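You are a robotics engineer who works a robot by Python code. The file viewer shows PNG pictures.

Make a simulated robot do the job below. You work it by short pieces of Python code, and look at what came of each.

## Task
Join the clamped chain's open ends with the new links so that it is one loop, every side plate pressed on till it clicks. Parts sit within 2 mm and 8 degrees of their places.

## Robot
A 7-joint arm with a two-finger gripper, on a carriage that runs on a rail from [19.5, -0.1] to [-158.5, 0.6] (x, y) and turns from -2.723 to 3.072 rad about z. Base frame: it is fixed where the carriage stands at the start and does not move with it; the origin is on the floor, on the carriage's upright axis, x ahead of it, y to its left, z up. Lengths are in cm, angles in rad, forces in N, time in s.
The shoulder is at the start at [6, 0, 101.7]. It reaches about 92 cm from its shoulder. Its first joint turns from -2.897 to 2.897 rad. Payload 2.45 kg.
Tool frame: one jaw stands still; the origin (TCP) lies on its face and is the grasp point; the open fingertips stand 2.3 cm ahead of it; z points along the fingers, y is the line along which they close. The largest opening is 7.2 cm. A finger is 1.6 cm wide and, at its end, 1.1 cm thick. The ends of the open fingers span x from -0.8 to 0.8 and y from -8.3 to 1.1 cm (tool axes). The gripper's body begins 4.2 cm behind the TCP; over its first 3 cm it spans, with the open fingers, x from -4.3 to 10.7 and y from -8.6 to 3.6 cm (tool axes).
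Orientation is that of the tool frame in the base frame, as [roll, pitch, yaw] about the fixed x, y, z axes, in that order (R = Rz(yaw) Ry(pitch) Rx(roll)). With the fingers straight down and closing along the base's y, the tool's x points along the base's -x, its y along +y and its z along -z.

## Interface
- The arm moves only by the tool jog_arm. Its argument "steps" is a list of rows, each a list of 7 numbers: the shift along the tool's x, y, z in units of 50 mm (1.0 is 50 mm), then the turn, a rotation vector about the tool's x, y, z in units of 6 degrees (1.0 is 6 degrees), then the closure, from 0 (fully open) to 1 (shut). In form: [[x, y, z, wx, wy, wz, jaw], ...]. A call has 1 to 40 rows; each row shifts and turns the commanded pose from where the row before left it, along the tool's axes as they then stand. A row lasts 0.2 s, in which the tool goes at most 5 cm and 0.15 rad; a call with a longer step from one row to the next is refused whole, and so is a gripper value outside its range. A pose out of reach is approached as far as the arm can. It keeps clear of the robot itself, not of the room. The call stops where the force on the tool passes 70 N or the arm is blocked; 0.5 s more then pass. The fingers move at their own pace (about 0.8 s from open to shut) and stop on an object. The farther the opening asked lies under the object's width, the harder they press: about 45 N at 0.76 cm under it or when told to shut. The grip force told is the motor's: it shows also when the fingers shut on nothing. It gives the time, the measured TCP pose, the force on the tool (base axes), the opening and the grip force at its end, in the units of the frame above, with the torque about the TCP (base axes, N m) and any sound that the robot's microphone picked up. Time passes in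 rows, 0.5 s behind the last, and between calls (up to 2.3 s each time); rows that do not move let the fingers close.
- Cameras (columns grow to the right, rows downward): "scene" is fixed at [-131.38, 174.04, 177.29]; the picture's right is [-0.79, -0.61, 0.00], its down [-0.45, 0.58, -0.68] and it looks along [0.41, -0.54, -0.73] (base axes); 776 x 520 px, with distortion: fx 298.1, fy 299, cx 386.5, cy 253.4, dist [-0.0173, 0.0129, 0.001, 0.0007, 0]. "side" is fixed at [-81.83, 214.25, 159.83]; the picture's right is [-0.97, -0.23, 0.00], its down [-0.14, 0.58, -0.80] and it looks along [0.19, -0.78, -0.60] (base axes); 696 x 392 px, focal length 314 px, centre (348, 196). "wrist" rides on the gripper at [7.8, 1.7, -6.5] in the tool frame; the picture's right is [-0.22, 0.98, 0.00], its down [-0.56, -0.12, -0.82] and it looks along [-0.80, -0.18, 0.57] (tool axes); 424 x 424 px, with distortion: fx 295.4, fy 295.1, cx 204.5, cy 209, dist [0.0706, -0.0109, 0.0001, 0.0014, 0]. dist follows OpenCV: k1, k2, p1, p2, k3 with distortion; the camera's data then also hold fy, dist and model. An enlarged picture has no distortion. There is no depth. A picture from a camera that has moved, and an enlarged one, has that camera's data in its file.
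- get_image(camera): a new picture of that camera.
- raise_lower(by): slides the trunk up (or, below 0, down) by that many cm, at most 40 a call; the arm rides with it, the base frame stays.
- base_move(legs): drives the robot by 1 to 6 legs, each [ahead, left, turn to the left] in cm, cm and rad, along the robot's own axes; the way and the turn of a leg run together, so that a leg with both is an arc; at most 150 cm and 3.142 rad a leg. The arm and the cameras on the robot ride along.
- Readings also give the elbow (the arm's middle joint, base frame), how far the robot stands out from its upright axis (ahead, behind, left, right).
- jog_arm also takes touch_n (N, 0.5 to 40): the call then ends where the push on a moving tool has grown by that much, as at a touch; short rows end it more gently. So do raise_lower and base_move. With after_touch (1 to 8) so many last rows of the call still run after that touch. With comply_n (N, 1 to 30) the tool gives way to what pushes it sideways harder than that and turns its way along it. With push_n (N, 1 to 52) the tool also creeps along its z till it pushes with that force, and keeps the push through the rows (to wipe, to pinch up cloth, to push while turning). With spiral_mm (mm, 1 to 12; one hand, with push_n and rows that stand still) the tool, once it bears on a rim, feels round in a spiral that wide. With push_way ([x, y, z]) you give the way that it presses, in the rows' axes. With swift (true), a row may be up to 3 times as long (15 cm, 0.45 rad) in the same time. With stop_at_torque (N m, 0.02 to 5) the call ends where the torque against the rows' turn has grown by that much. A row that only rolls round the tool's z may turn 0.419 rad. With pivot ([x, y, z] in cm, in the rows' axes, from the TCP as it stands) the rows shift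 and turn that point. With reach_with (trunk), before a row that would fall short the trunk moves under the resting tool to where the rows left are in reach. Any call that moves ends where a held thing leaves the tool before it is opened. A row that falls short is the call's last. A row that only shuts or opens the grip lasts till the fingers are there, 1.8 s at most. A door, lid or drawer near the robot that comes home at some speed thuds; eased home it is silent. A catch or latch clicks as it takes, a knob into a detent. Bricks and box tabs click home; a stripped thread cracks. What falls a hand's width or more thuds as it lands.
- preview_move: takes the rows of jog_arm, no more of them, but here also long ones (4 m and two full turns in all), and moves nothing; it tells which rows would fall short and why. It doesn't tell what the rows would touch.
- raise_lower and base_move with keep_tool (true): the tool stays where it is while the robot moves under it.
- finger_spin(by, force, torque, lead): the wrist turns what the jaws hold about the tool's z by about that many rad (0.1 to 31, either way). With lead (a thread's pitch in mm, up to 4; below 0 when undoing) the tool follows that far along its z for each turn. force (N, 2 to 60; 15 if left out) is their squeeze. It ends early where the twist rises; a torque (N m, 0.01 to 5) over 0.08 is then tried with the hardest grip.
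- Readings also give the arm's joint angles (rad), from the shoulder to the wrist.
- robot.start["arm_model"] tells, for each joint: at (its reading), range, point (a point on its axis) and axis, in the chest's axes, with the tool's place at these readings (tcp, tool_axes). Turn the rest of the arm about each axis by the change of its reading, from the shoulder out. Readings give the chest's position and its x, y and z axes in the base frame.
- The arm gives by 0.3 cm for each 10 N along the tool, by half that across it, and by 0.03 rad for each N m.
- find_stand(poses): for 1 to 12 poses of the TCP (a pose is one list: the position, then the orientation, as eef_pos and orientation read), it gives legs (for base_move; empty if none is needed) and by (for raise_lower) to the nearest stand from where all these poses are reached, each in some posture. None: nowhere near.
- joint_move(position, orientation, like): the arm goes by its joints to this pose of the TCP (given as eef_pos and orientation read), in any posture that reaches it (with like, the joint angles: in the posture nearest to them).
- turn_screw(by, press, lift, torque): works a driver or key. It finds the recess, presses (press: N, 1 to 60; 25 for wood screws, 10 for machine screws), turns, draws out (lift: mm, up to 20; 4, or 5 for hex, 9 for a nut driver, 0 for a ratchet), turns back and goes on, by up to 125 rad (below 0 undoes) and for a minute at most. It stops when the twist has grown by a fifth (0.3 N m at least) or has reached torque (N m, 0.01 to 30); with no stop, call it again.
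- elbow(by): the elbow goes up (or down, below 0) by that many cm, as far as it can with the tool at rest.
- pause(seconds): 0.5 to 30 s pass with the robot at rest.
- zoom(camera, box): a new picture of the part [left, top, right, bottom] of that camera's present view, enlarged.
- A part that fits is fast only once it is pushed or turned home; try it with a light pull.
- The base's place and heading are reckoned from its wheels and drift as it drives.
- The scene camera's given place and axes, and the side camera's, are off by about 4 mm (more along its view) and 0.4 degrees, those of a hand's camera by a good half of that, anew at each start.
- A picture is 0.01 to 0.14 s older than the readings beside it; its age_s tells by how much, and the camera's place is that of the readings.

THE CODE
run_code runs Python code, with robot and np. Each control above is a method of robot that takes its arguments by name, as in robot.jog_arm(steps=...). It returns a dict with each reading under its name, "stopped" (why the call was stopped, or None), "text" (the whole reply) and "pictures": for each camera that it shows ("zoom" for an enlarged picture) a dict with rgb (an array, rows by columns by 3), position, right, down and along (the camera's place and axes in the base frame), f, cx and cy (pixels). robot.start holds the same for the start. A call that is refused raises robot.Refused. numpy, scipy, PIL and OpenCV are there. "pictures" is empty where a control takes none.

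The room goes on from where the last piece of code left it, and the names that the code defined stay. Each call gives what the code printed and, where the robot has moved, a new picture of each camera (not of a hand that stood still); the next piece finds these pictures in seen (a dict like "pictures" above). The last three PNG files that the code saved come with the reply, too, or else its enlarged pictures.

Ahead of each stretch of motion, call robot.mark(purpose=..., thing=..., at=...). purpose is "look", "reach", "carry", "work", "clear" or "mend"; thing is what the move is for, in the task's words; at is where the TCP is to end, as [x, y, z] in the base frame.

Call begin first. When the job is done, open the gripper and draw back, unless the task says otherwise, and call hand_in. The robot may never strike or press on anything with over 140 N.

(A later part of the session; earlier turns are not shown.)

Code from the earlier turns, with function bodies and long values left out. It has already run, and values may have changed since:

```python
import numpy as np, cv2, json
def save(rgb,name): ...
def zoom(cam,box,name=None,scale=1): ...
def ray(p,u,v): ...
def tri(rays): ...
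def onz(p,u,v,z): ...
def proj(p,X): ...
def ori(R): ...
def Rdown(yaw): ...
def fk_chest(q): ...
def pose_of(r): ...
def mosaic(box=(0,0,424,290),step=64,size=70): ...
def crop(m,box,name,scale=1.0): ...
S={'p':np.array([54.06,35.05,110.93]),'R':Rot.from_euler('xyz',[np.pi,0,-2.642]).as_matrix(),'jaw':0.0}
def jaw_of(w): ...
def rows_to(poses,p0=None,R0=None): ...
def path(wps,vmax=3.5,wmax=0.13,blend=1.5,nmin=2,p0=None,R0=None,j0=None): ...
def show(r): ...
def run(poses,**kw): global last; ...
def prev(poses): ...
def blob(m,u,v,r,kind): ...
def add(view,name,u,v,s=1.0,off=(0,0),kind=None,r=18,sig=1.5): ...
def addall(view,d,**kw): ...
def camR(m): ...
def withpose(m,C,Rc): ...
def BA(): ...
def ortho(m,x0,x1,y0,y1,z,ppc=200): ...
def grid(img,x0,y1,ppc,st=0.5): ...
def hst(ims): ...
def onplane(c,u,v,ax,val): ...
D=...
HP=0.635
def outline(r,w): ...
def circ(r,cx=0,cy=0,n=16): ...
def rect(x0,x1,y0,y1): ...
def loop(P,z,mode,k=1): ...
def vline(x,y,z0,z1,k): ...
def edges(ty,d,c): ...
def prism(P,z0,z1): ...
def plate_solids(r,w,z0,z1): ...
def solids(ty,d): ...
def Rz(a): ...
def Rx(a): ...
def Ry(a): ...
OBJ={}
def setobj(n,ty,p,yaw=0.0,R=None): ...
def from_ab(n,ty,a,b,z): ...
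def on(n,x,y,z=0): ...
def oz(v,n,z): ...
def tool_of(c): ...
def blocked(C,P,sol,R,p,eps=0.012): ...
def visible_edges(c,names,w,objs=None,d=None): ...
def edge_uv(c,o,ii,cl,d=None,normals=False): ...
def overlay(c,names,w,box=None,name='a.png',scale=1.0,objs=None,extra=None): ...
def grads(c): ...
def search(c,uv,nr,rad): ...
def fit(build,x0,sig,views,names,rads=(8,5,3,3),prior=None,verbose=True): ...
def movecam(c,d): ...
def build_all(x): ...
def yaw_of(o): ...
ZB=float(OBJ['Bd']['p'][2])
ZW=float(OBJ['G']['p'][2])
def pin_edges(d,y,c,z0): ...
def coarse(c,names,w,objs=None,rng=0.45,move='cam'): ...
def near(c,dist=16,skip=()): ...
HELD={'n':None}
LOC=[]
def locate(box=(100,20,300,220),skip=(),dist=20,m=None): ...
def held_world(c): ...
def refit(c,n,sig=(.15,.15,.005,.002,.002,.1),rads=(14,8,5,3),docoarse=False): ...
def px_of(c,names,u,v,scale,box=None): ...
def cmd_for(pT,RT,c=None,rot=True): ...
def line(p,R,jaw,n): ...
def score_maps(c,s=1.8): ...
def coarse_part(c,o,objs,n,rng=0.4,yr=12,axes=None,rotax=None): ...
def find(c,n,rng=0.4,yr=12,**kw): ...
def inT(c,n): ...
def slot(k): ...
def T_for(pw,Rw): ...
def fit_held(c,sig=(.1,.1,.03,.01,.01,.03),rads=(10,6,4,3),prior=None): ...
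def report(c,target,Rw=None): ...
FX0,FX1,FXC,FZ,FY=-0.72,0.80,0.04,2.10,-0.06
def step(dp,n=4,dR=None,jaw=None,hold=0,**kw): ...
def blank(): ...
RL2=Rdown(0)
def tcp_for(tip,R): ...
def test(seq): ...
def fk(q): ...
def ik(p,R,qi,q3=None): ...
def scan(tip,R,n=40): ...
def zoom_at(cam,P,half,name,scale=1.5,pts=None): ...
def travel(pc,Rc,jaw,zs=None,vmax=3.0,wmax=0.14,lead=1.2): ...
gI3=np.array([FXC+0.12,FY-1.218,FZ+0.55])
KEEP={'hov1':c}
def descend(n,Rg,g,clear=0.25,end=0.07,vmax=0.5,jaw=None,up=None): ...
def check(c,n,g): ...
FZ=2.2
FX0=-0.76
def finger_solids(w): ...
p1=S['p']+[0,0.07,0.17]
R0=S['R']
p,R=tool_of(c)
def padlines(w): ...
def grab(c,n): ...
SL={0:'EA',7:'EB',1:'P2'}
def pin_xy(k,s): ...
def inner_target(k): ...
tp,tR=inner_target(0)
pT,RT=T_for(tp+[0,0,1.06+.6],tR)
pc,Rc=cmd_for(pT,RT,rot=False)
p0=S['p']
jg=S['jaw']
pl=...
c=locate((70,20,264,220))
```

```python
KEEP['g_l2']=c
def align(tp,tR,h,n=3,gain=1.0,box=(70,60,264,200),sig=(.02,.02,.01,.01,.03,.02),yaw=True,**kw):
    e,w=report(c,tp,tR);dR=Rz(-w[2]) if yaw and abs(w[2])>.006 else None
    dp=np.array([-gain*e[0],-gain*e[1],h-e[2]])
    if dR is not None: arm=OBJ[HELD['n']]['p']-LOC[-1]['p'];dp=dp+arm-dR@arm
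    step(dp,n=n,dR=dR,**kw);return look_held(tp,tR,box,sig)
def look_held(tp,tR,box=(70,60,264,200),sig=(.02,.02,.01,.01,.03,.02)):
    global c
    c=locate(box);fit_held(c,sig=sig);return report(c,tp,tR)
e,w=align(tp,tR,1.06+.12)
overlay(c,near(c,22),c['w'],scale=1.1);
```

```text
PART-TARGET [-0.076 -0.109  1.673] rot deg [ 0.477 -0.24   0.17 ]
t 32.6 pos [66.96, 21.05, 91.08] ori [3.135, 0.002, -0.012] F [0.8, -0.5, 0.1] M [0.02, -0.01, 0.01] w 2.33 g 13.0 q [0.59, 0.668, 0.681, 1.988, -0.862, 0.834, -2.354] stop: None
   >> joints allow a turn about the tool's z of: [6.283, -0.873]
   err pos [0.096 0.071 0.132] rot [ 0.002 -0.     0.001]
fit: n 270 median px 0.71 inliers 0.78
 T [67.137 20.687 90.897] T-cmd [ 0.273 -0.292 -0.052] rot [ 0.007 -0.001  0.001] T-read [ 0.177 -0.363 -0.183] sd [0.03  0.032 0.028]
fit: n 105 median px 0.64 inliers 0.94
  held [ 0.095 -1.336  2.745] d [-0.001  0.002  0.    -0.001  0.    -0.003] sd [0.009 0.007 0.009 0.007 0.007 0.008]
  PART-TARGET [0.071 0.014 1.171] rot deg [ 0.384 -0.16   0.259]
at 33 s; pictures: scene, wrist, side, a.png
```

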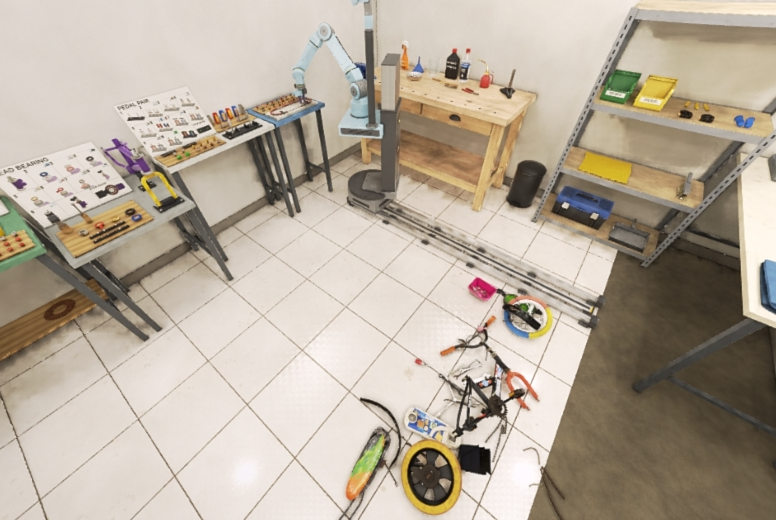

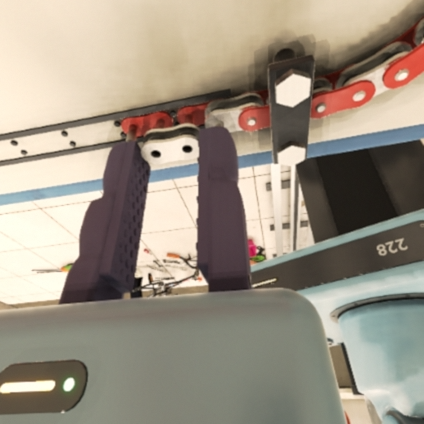

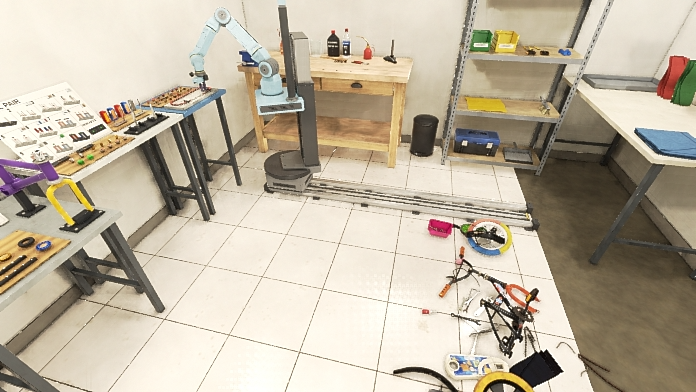

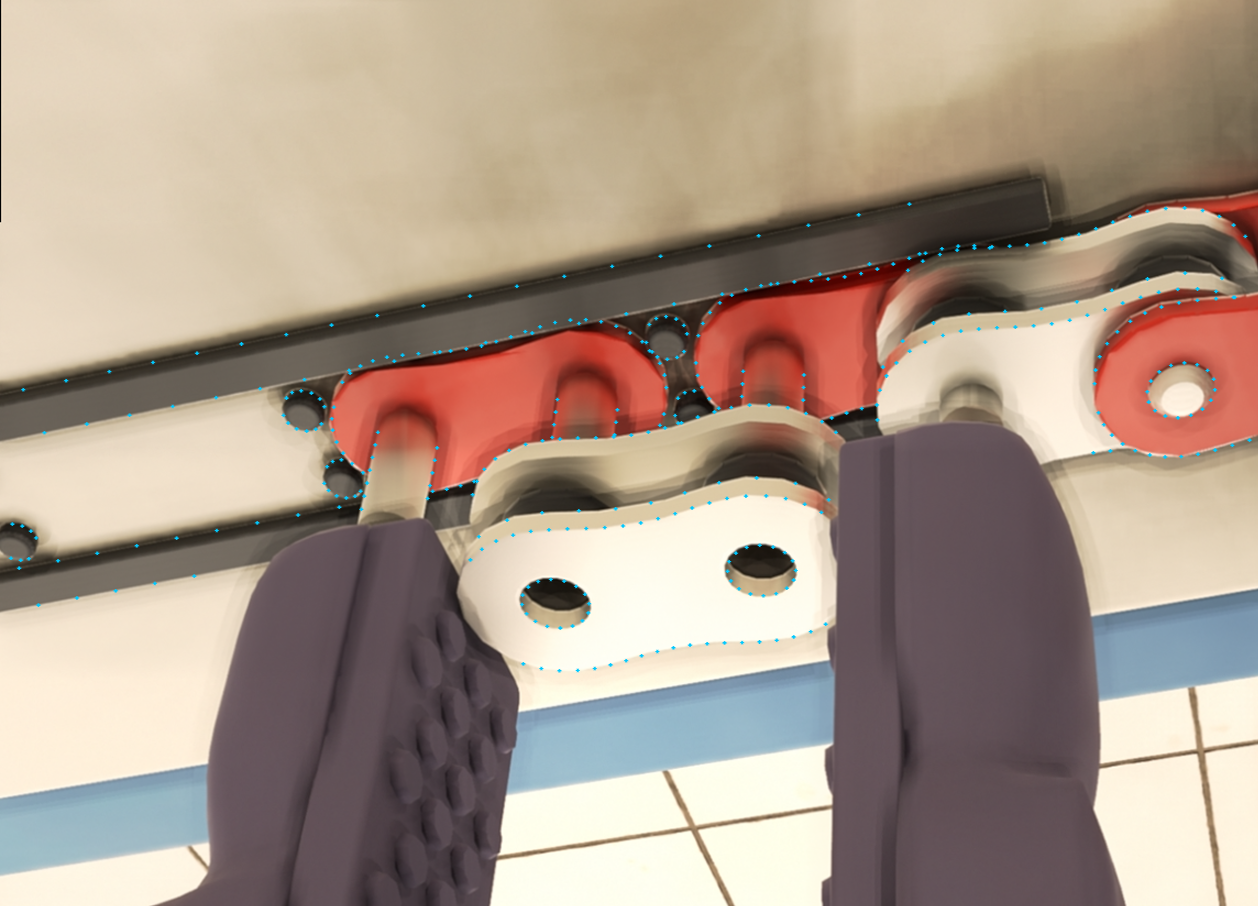

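```python
pl=line(S['p']+[-.04,-.005,-.06],S['R'],S['jaw'],2);p1=pl[-1][0];pl+=[(p1+[0,0,-z],S['R'],S['jaw']) for z in(.08,.16,.24,.24,.24)]
r=run(pl);e,w=look_held(tp,tR,sig=(.04,.03,.03,.02,.08,.03));overlay(c,near(c,22),c['w'],box=(600,500,1400,1100),scale=1.5);
```

```text
t 34.1 pos [66.75, 20.87, 90.65] ori [3.135, 0.002, -0.01] F [0.5, -0.3, -0.2] M [-0.03, 0.02, -0.01] w 2.33 g 12.5 q [0.588, 0.672, 0.675, 1.993, -0.867, 0.824, -2.346] stop: None
   >> mean force: [0.58, 0.36, 0.2]
   >> joints allow a turn about the tool's z of: [6.283, -0.873]
   err pos [-0.074 -0.104  0.002] rot [ 0.002 -0.     0.003]
fit: n 226 median px 0.67 inliers 0.73
 T [67.055 20.657 90.592] T-cmd [ 0.231 -0.317 -0.056] rot [ 0.007 -0.002  0.002] T-read [ 0.305 -0.213 -0.058] sd [0.03  0.032 0.027]
fit: n 105 median px 0.65 inliers 0.94
  held [ 0.094 -1.335  2.747] d [-0.001  0.001  0.002 -0.003  0.001 -0.002] sd [0.017 0.011 0.019 0.009 0.007 0.009]
  PART-TARGET [-0.009 -0.017  0.864] rot deg [ 0.227 -0.31   0.457]
at 34 s; pictures: scene, wrist, side, a.png
```

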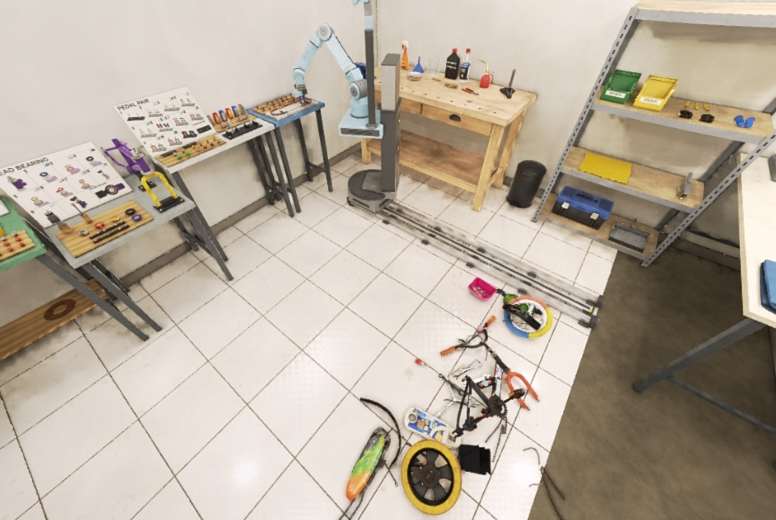

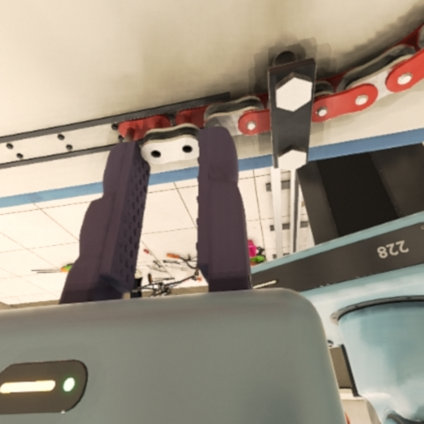

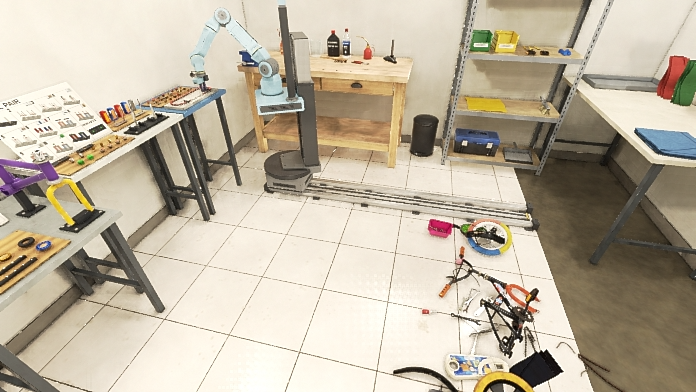

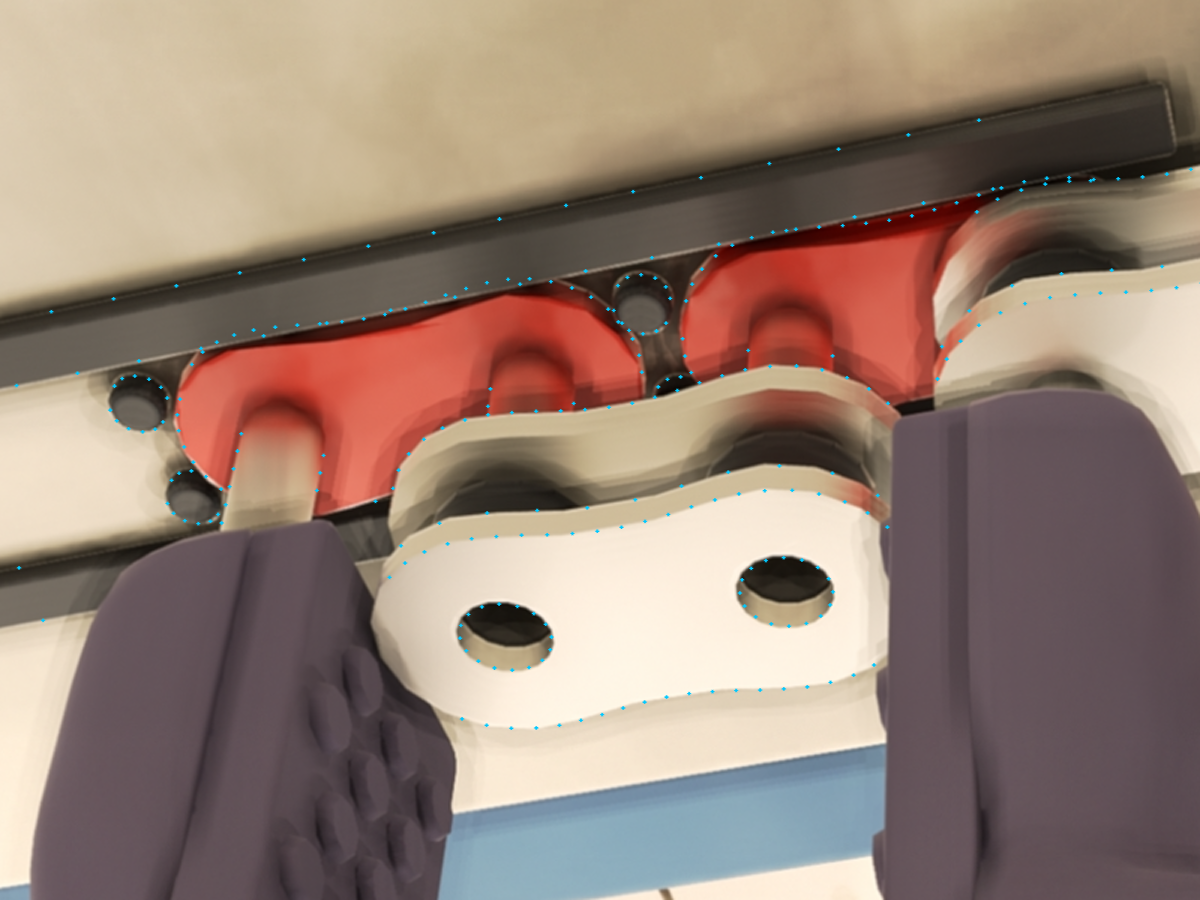

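```python
r=step([0,0,-(e[2]-.62)],n=3,hold=2)
p0=S['p'].copy();R0=S['R'];jo=jaw_of(3.0)
robot.mark(purpose='clear',thing='inner link on the first pair of pins',at=list(p0+[0,-.25,1.6]))
r=run([(p0,R0,jo),(p0+[0,-.12,.03],R0,jo),(p0+[0,-.25,.25],R0,jo),(p0+[0,-.25,.9],R0,jo),(p0+[0,-.25,1.6],R0,jo)])
HELD['n']=None;setobj('I3','inner',tp,R=tR)
c=locate((70,20,264,200),skip=('I3',));refit(c,'I3',sig=(.03,.03,.3,.05,.05,.03),rads=(25,12,6,3));print(OBJ['I3']['p']-tp);overlay(c,near(c,22),c['w'],scale=1.1);
```

```text
t 35.2 pos [66.71, 20.87, 90.52] ori [3.135, 0.002, -0.01] F [-0.6, -0.3, 0.3] M [-0.01, -0.02, -0.03] w 2.33 g 13.3 q [0.585, 0.675, 0.672, 1.995, -0.869, 0.819, -2.34] stop: None
   >> mean force: [-0.41, 0.15, -0.08]
   >> joints allow a turn about the tool's z of: [6.283, -0.873]
   err pos [-0.114 -0.104  0.116] rot [ 0.002 -0.     0.003]
t 36.8 pos [66.79, 20.78, 92.23] ori [3.135, 0.0, -0.012] F [-0.4, 0.0, 0.6] M [0.05, 0.0, -0.02] w 3.05 g 0.1 q [0.607, 0.646, 0.698, 1.986, -0.848, 0.859, -2.382] stop: None
   >> joints allow a turn about the tool's z of: [6.283, -0.698]
   err pos [-0.034  0.056  0.226] rot [ 0.002 -0.002  0.001]
fit: n 266 median px 0.76 inliers 0.72
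 T [67.106 20.461 92.055] T-cmd [ 0.283 -0.263  0.051] rot [ 0.006 -0.001  0.001] T-read [ 0.316 -0.319 -0.175] sd [0.032 0.033 0.028]
fit: n 94 median px 0.73 inliers 0.68
  I3 [67.168 21.994 87.013] yaw -2.55 up [ 0.111 -0.03   0.993] moved [-0.004 -0.009  0.035] sd [0.021 0.016 0.029 0.015 0.009 0.011]
[-0.004 -0.009  0.035]
at 37 s; pictures: scene, wrist, side, a.png
```

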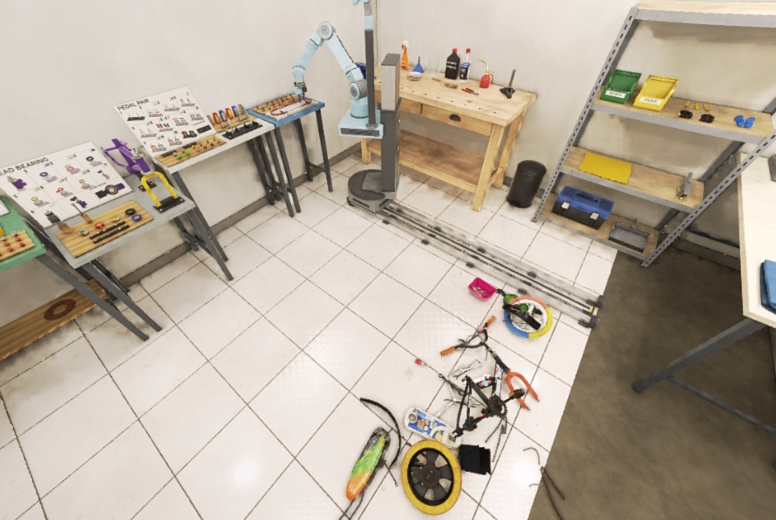

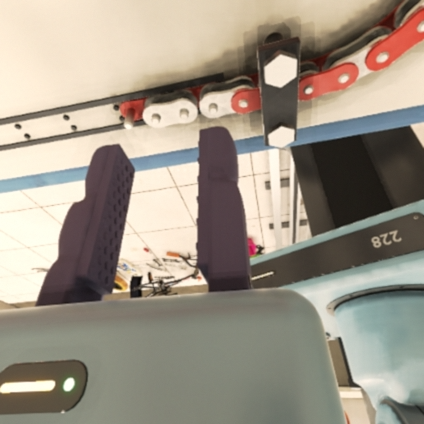

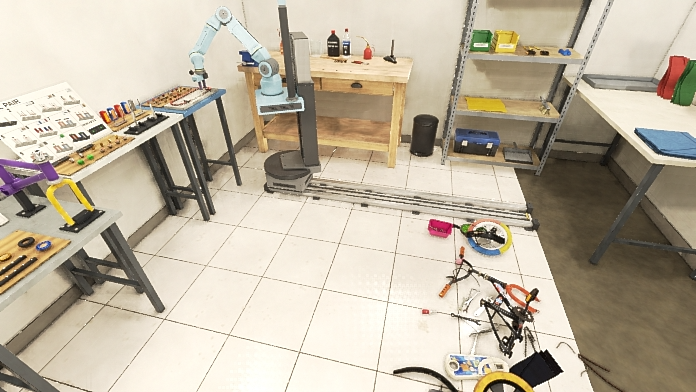

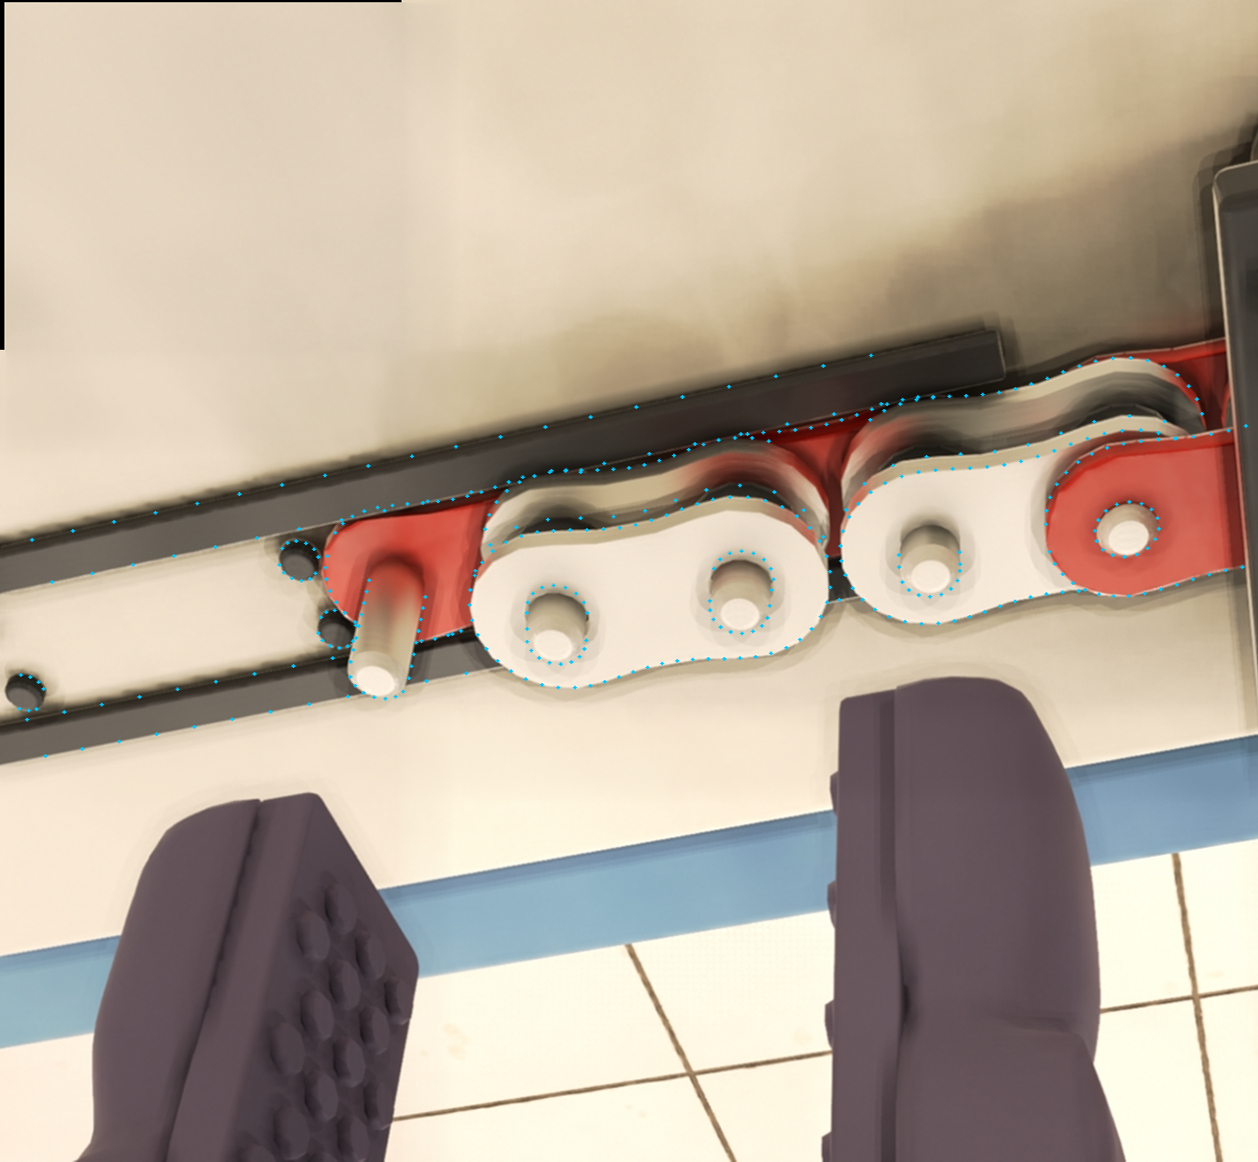

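```python
setobj('I3','inner',tp,R=tR);refit(c,'I3',sig=(.03,.03,.1,.01,.01,.03),rads=(6,4,3));print(OBJ['I3']['p']-tp)
refit(c,'P2',sig=(.04,.04,.005,.002,.002,.03),rads=(6,4,3))
setobj('P3','pin',[85.32,26.878,86.37],R=Rz(np.radians(-6))@Ry(np.radians(108)))
OFF2=np.array([.27,-.25,0])
Rg=Rz(np.radians(-6))@Ry(np.radians(4))@RL2
gP3=np.array([-1.24,FY-.831,FZ-0.385])
pT=OBJ['P3']['p']-Rg@(gP3+[0,-.3,0]);print('corners z',[(pT+Rg@[x,0,FZ])[2]-ZB for x in(-.8,.8)])
pc=pT+[0,0,2.0]-OFF2
pl=travel(pc,Rg,jaw_of(2.5),zs=92.2);prev(pl)
robot.mark(purpose='reach',thing='toppled pin link',at=list(pc-[0,0,2.0]))
r=run(pl)
c=locate((70,20,264,220),skip=('P3',));find(c,'P3',rng=.2,yr=6,sig=(.1,.1,.005,.005,.005,.05));overlay(c,near(c,22),c['w'],scale=1.1);
```

```text
fit: n 97 median px 0.64 inliers 0.91
  I3 [67.176 22.005 86.969] yaw -1.59 up [-0.003 -0.001  1.   ] moved [ 0.004  0.003 -0.01 ] sd [0.019 0.011 0.026 0.008 0.007 0.008]
[ 0.004  0.003 -0.01 ]
fit: n 48 median px 0.7 inliers 0.65
  P2 [67.195 23.28  86.828] yaw -0.3 up [ 0. -0.  1.] moved [0.    0.015 0.   ] sd [0.008 0.007 0.005 0.002 0.002 0.013]
corners z [np.float64(0.1368282230521345), np.float64(0.025217865061534894)]
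every row is in reach
t 39.2 pos [86.24, 25.78, 90.15] ori [3.138, 0.069, -0.104] F [0.9, 0.1, 0.3] M [0.0, -0.01, 0.01] w 2.48 g 0.0 q [0.394, 1.077, 0.574, 1.037, -0.916, 1.442, -2.827] stop: None
   >> joints allow a turn about the tool's z of: [6.283, -0.175]
   err pos [-0.042 -0.021  0.056] rot [-0.004 -0.     0.001]
fit: n 197 median px 0.61 inliers 0.82
 T [86.574 25.532 90.106] T-cmd [ 0.292 -0.269  0.012] rot [ 0.002 -0.002  0.002] T-read [ 0.334 -0.248 -0.044] sd [0.015 0.016 0.016]
fit: n 79 median px 0.27 inliers 0.97
  P3 [85.249 26.951 86.37 ] yaw -5.93 up [ 0.946 -0.098 -0.308] moved [ 0.009 -0.007  0.   ] sd [0.007 0.006 0.005 0.005 0.005 0.007]
  total move [-0.071  0.073  0.   ]
at 39 s; pictures: scene, wrist, side, a.png
```

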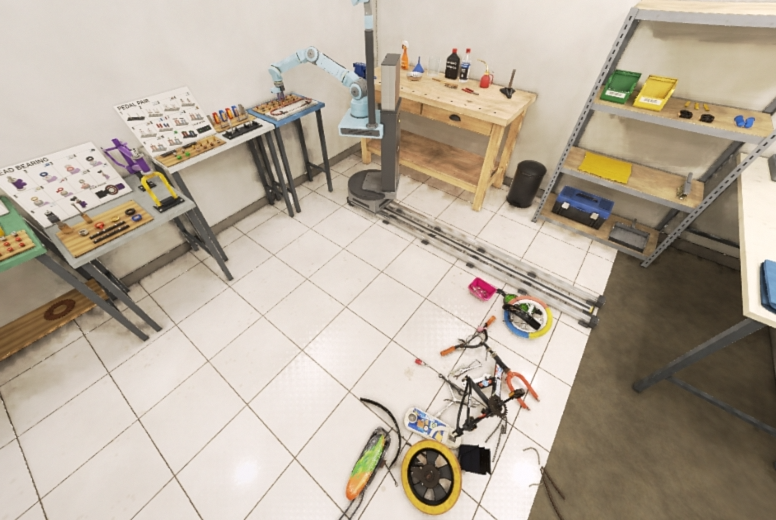

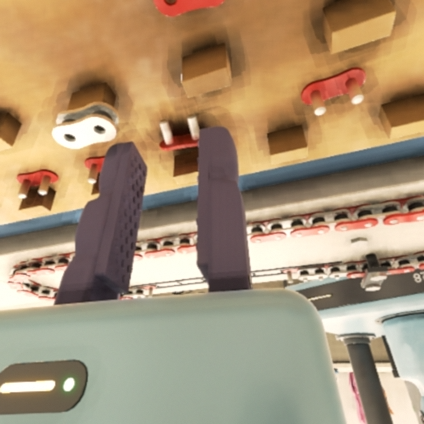

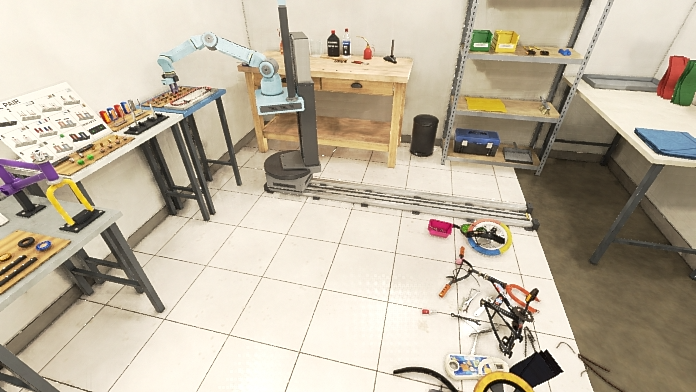

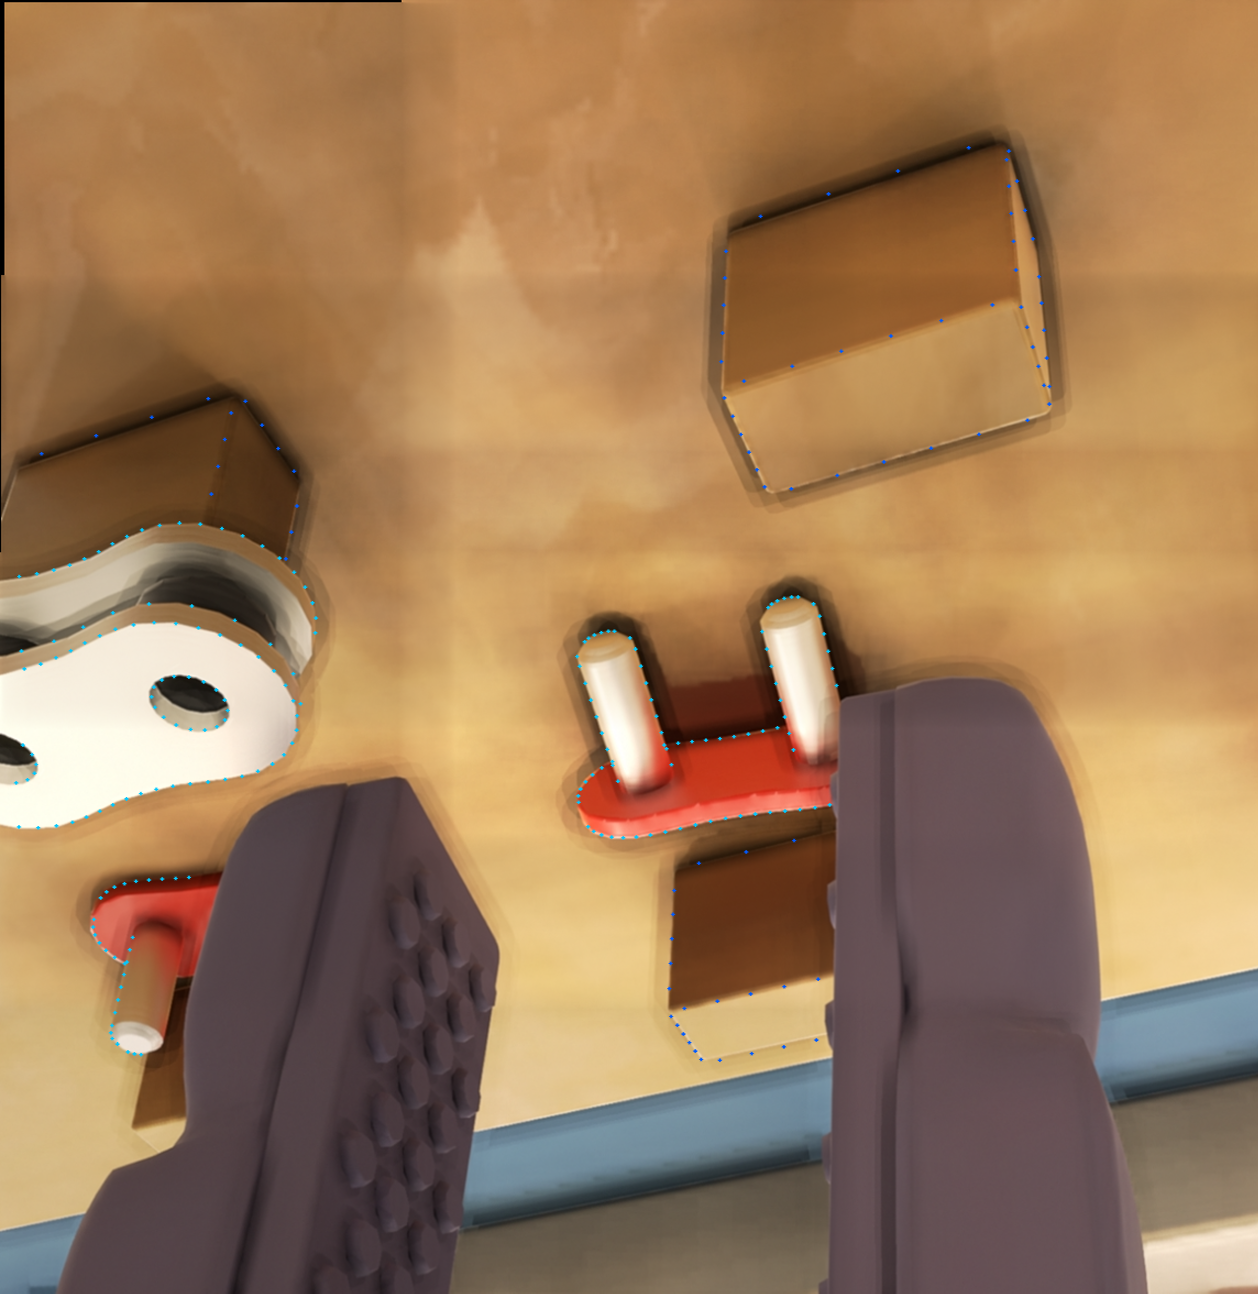

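```python
def surf(o):
    ty=o['ty'];P=[]
    def ext(poly,z0,z1,k=2):
        for z in np.linspace(z0,z1,max(2,int((z1-z0)/.12)+1)): P.append(loop(poly,z,0,k)[:,:3]);P.append(np.c_[poly,np.full(len(poly),z)])
    if ty=='block': ext(rect(-.34,.34,-.79,.79),0,1.4,8)
    if ty in('pin','side'): ext(outline(D['ro'],D['wo']),0,.15)
    if ty=='pin':
        for y in(HP,-HP): ext(circ(.196,0,y),.15,1.145,1);ext(circ(.13,0,y),1.2,1.21,1)
    if ty=='inner': ext(outline(D['ri'],D['wi']),0,.15);ext(outline(D['ri'],D['wi']),.63,.78)
    return np.vstack(P)@o['R'].T+o['p'] if P else np.zeros((0,3))
def boxd(Q,lo,hi):
    d=np.maximum(np.array(lo)-Q,Q-np.array(hi));return np.linalg.norm(np.maximum(d,0),axis=1)+np.minimum(d.max(1),0)
def clearance(pT,RT,w,lim=0.6,sweep=True):
    out=[]
    for n,o in OBJ.items():
        if o['ty'] in('none','guide') or n==HELD['n'] or np.linalg.norm(o['p']-pT)>9: continue
        Q=(surf(o)-pT)@RT
        for nm,(y0,y1) in(('fix',(FY,FY+1.1)),('mov',(FY-w-1.1,FY-w))):
            d=boxd(Q,[-.78,y0,-4],[.82,y1,FZ]).min()
            if d<lim: out.append((n,nm,round(float(d),2)))
    return out
for th,gx in((4,-1.24),(2,-1.19),(0,-1.17)):
    Rg=Rz(np.radians(-6))@Ry(np.radians(th))@RL2;g=np.array([gx,FY-.831,0]);pT=OBJ['P3']['p']-Rg@(g+[0,-.25,0]);pT=pT+Rg[:,2]*((ZB+.04-(pT+Rg@[.8,0,FZ])[2])/Rg[2,2])
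    print(th,Rg.T@(OBJ['P3']['p']-pT),clearance(pT,Rg,2.2),clearance(pT+Rg@[0,-.2,0],Rg,2.2))
blank()
```

```text
4 [-1.24  -1.141  1.83 ] [('b4', 'mov', 0.5), ('I4', 'mov', 0.17), ('P3', 'fix', 0.24), ('P3', 'mov', 0.26)] [('b4', 'mov', 0.48), ('I4', 'mov', 0.17), ('P3', 'fix', 0.05), ('P3', 'mov', 0.34)]
2 [-1.19  -1.141  1.758] [('b4', 'mov', 0.58), ('I4', 'mov', 0.28), ('P3', 'fix', 0.19), ('P3', 'mov', 0.2)] [('b4', 'mov', 0.56), ('I4', 'mov', 0.28), ('P3', 'fix', 0.05), ('P3', 'mov', 0.3)]
0 [-1.17  -1.141  1.688] [('I4', 'mov', 0.36), ('P3', 'fix', 0.16), ('P3', 'mov', 0.18)] [('I4', 'mov', 0.36), ('P3', 'fix', 0.05), ('P3', 'mov', 0.28)]
at 39 s; pictures: a.png
```

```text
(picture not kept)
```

```python
Rg=Rz(np.radians(-6))@Ry(np.radians(2))@RL2;gP3=np.array([-1.19,FY-.831,1.77])
r=descend('P3',Rg,gP3,clear=.25,end=.12,jaw=jaw_of(2.2),vmax=.45)
c=locate((70,20,264,220),skip=('P3',));find(c,'P3',rng=.15,yr=4,sig=(.1,.1,.005,.005,.005,.05));check(c,'P3',gP3)
p,R=tool_of(c);print('tips',[(p+R@[x,y,FZ])[2]-ZB for x in(-.8,.8) for y in(0,-2.3)],clearance(p,R,2.2));overlay(c,near(c,22),c['w'],scale=1.0);
```

```text
t 41.1 pos [86.1, 26.07, 88.12] ori [-3.141, 0.032, -0.106] F [-0.6, -0.6, 0.3] M [-0.01, -0.05, 0.0] w 2.15 g 0.1 q [0.398, 1.084, 0.572, 1.094, -0.915, 1.335, -2.754] stop: None
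   >> joints allow a turn about the tool's z of: [6.283, -0.349]
   err pos [ 0.005 -0.014  0.035] rot [ 0.    -0.003 -0.001]
fit: n 226 median px 0.85 inliers 0.75
 T [86.353 25.765 88.082] T-cmd [ 0.258 -0.319 -0.003] rot [ 0.005 -0.002  0.001] T-read [ 0.253 -0.305 -0.038] sd [0.011 0.012 0.012]
fit: n 71 median px 0.36 inliers 0.97
  P3 [85.245 26.951 86.37 ] yaw -5.92 up [ 0.947 -0.099 -0.307] moved [0.006 0.01  0.   ] sd [0.007 0.006 0.005 0.005 0.005 0.006]
  total move [-0.004 -0.     0.   ]
  in tool [-1.167 -1.057  1.757] minus grip [ 0.023 -0.166 -0.013]
tips [np.float64(0.0918934045516977), np.float64(0.10334628595221318), np.float64(0.03856475313524754), np.float64(0.05001763453576302)] [('b4', 'mov', 0.6), ('I4', 'mov', 0.32), ('P3', 'fix', 0.14), ('P3', 'mov', 0.21)]
at 41 s; pictures: scene, wrist, side, a.png
```

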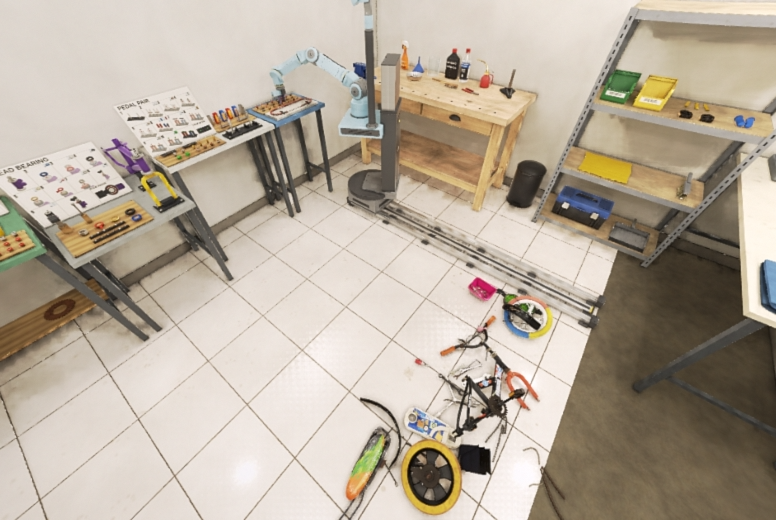

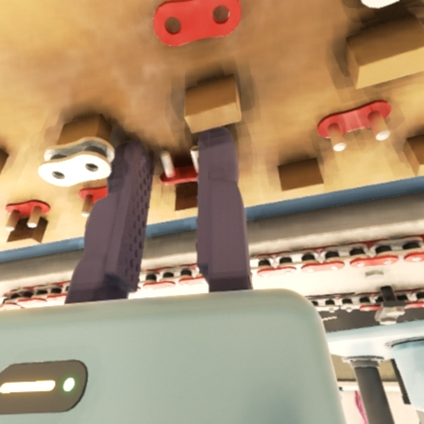

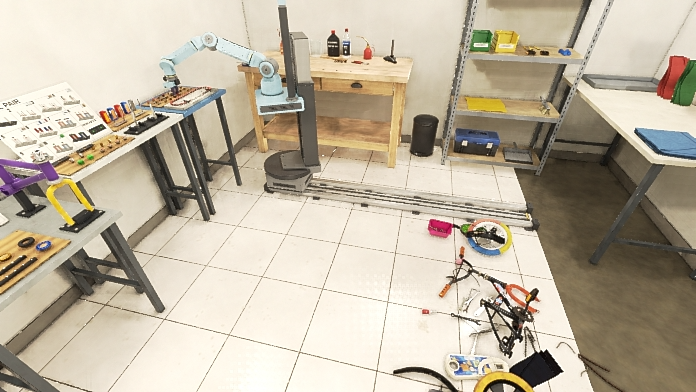

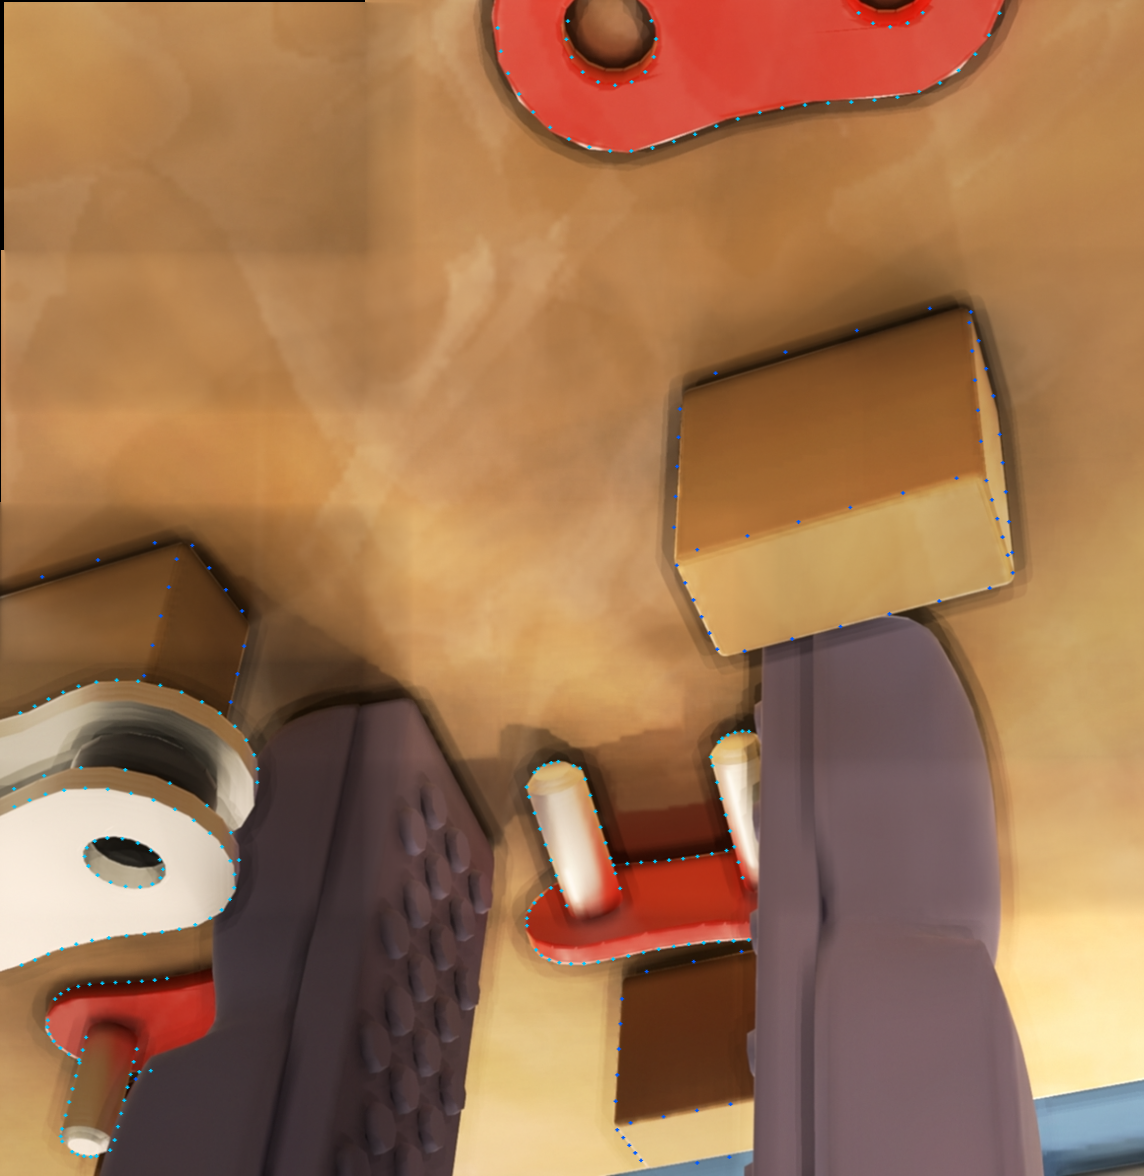

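```python
KEEP['p3low']=c
def close(w1,w2,shift=0.0,dz=0.0):
    p1=S['p']+S['R']@[0,-shift,0]+[0,0,dz];R0=S['R'];pl=[(p1,R0,S['jaw'])] if shift or dz else []
    return run(pl+[(p1,R0,jaw_of(w1)),(p1,R0,jaw_of(w2)),(p1,R0,jaw_of(w2))])
r=close(1.75,1.2,shift=.08)
c=locate((70,20,264,220),skip=('P3',));find(c,'P3',rng=.2,yr=6,sig=(.1,.1,.02,.02,.05,.05));check(c,'P3',gP3);overlay(c,near(c,22),c['w'],scale=1.0);
```

```text
t 42.4 pos [85.99, 26.26, 88.19] ori [-3.141, 0.03, -0.106] F [0.3, 0.9, -0.4] M [-0.03, 0.04, 0.03] w 1.53 g 17.4 q [0.394, 1.086, 0.572, 1.091, -0.916, 1.337, -2.752] stop: None
   >> mean force: [0.0, 0.0, 0.08]
   >> joints allow a turn about the tool's z of: [6.283, -0.349]
   err pos [-0.113  0.097  0.105] rot [ 0.    -0.005 -0.001]
fit: n 249 median px 0.64 inliers 0.79
 T [86.354 25.945 88.08 ] T-cmd [ 0.251 -0.219 -0.005] rot [ 0.004 -0.002  0.002] T-read [ 0.364 -0.315 -0.11 ] sd [0.01  0.011 0.011]
fit: n 42 median px 0.45 inliers 0.98
  P3 [85.221 26.988 86.373] yaw -5.38 up [ 0.95 -0.09 -0.3 ] moved [ 0.016 -0.003  0.002] sd [0.021 0.013 0.019 0.013 0.011 0.013]
  total move [-0.024  0.037  0.002]
  in tool [-1.176 -0.914  1.752] minus grip [ 0.014 -0.023 -0.018]
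at 42 s; pictures: scene, wrist, side, a.png
```

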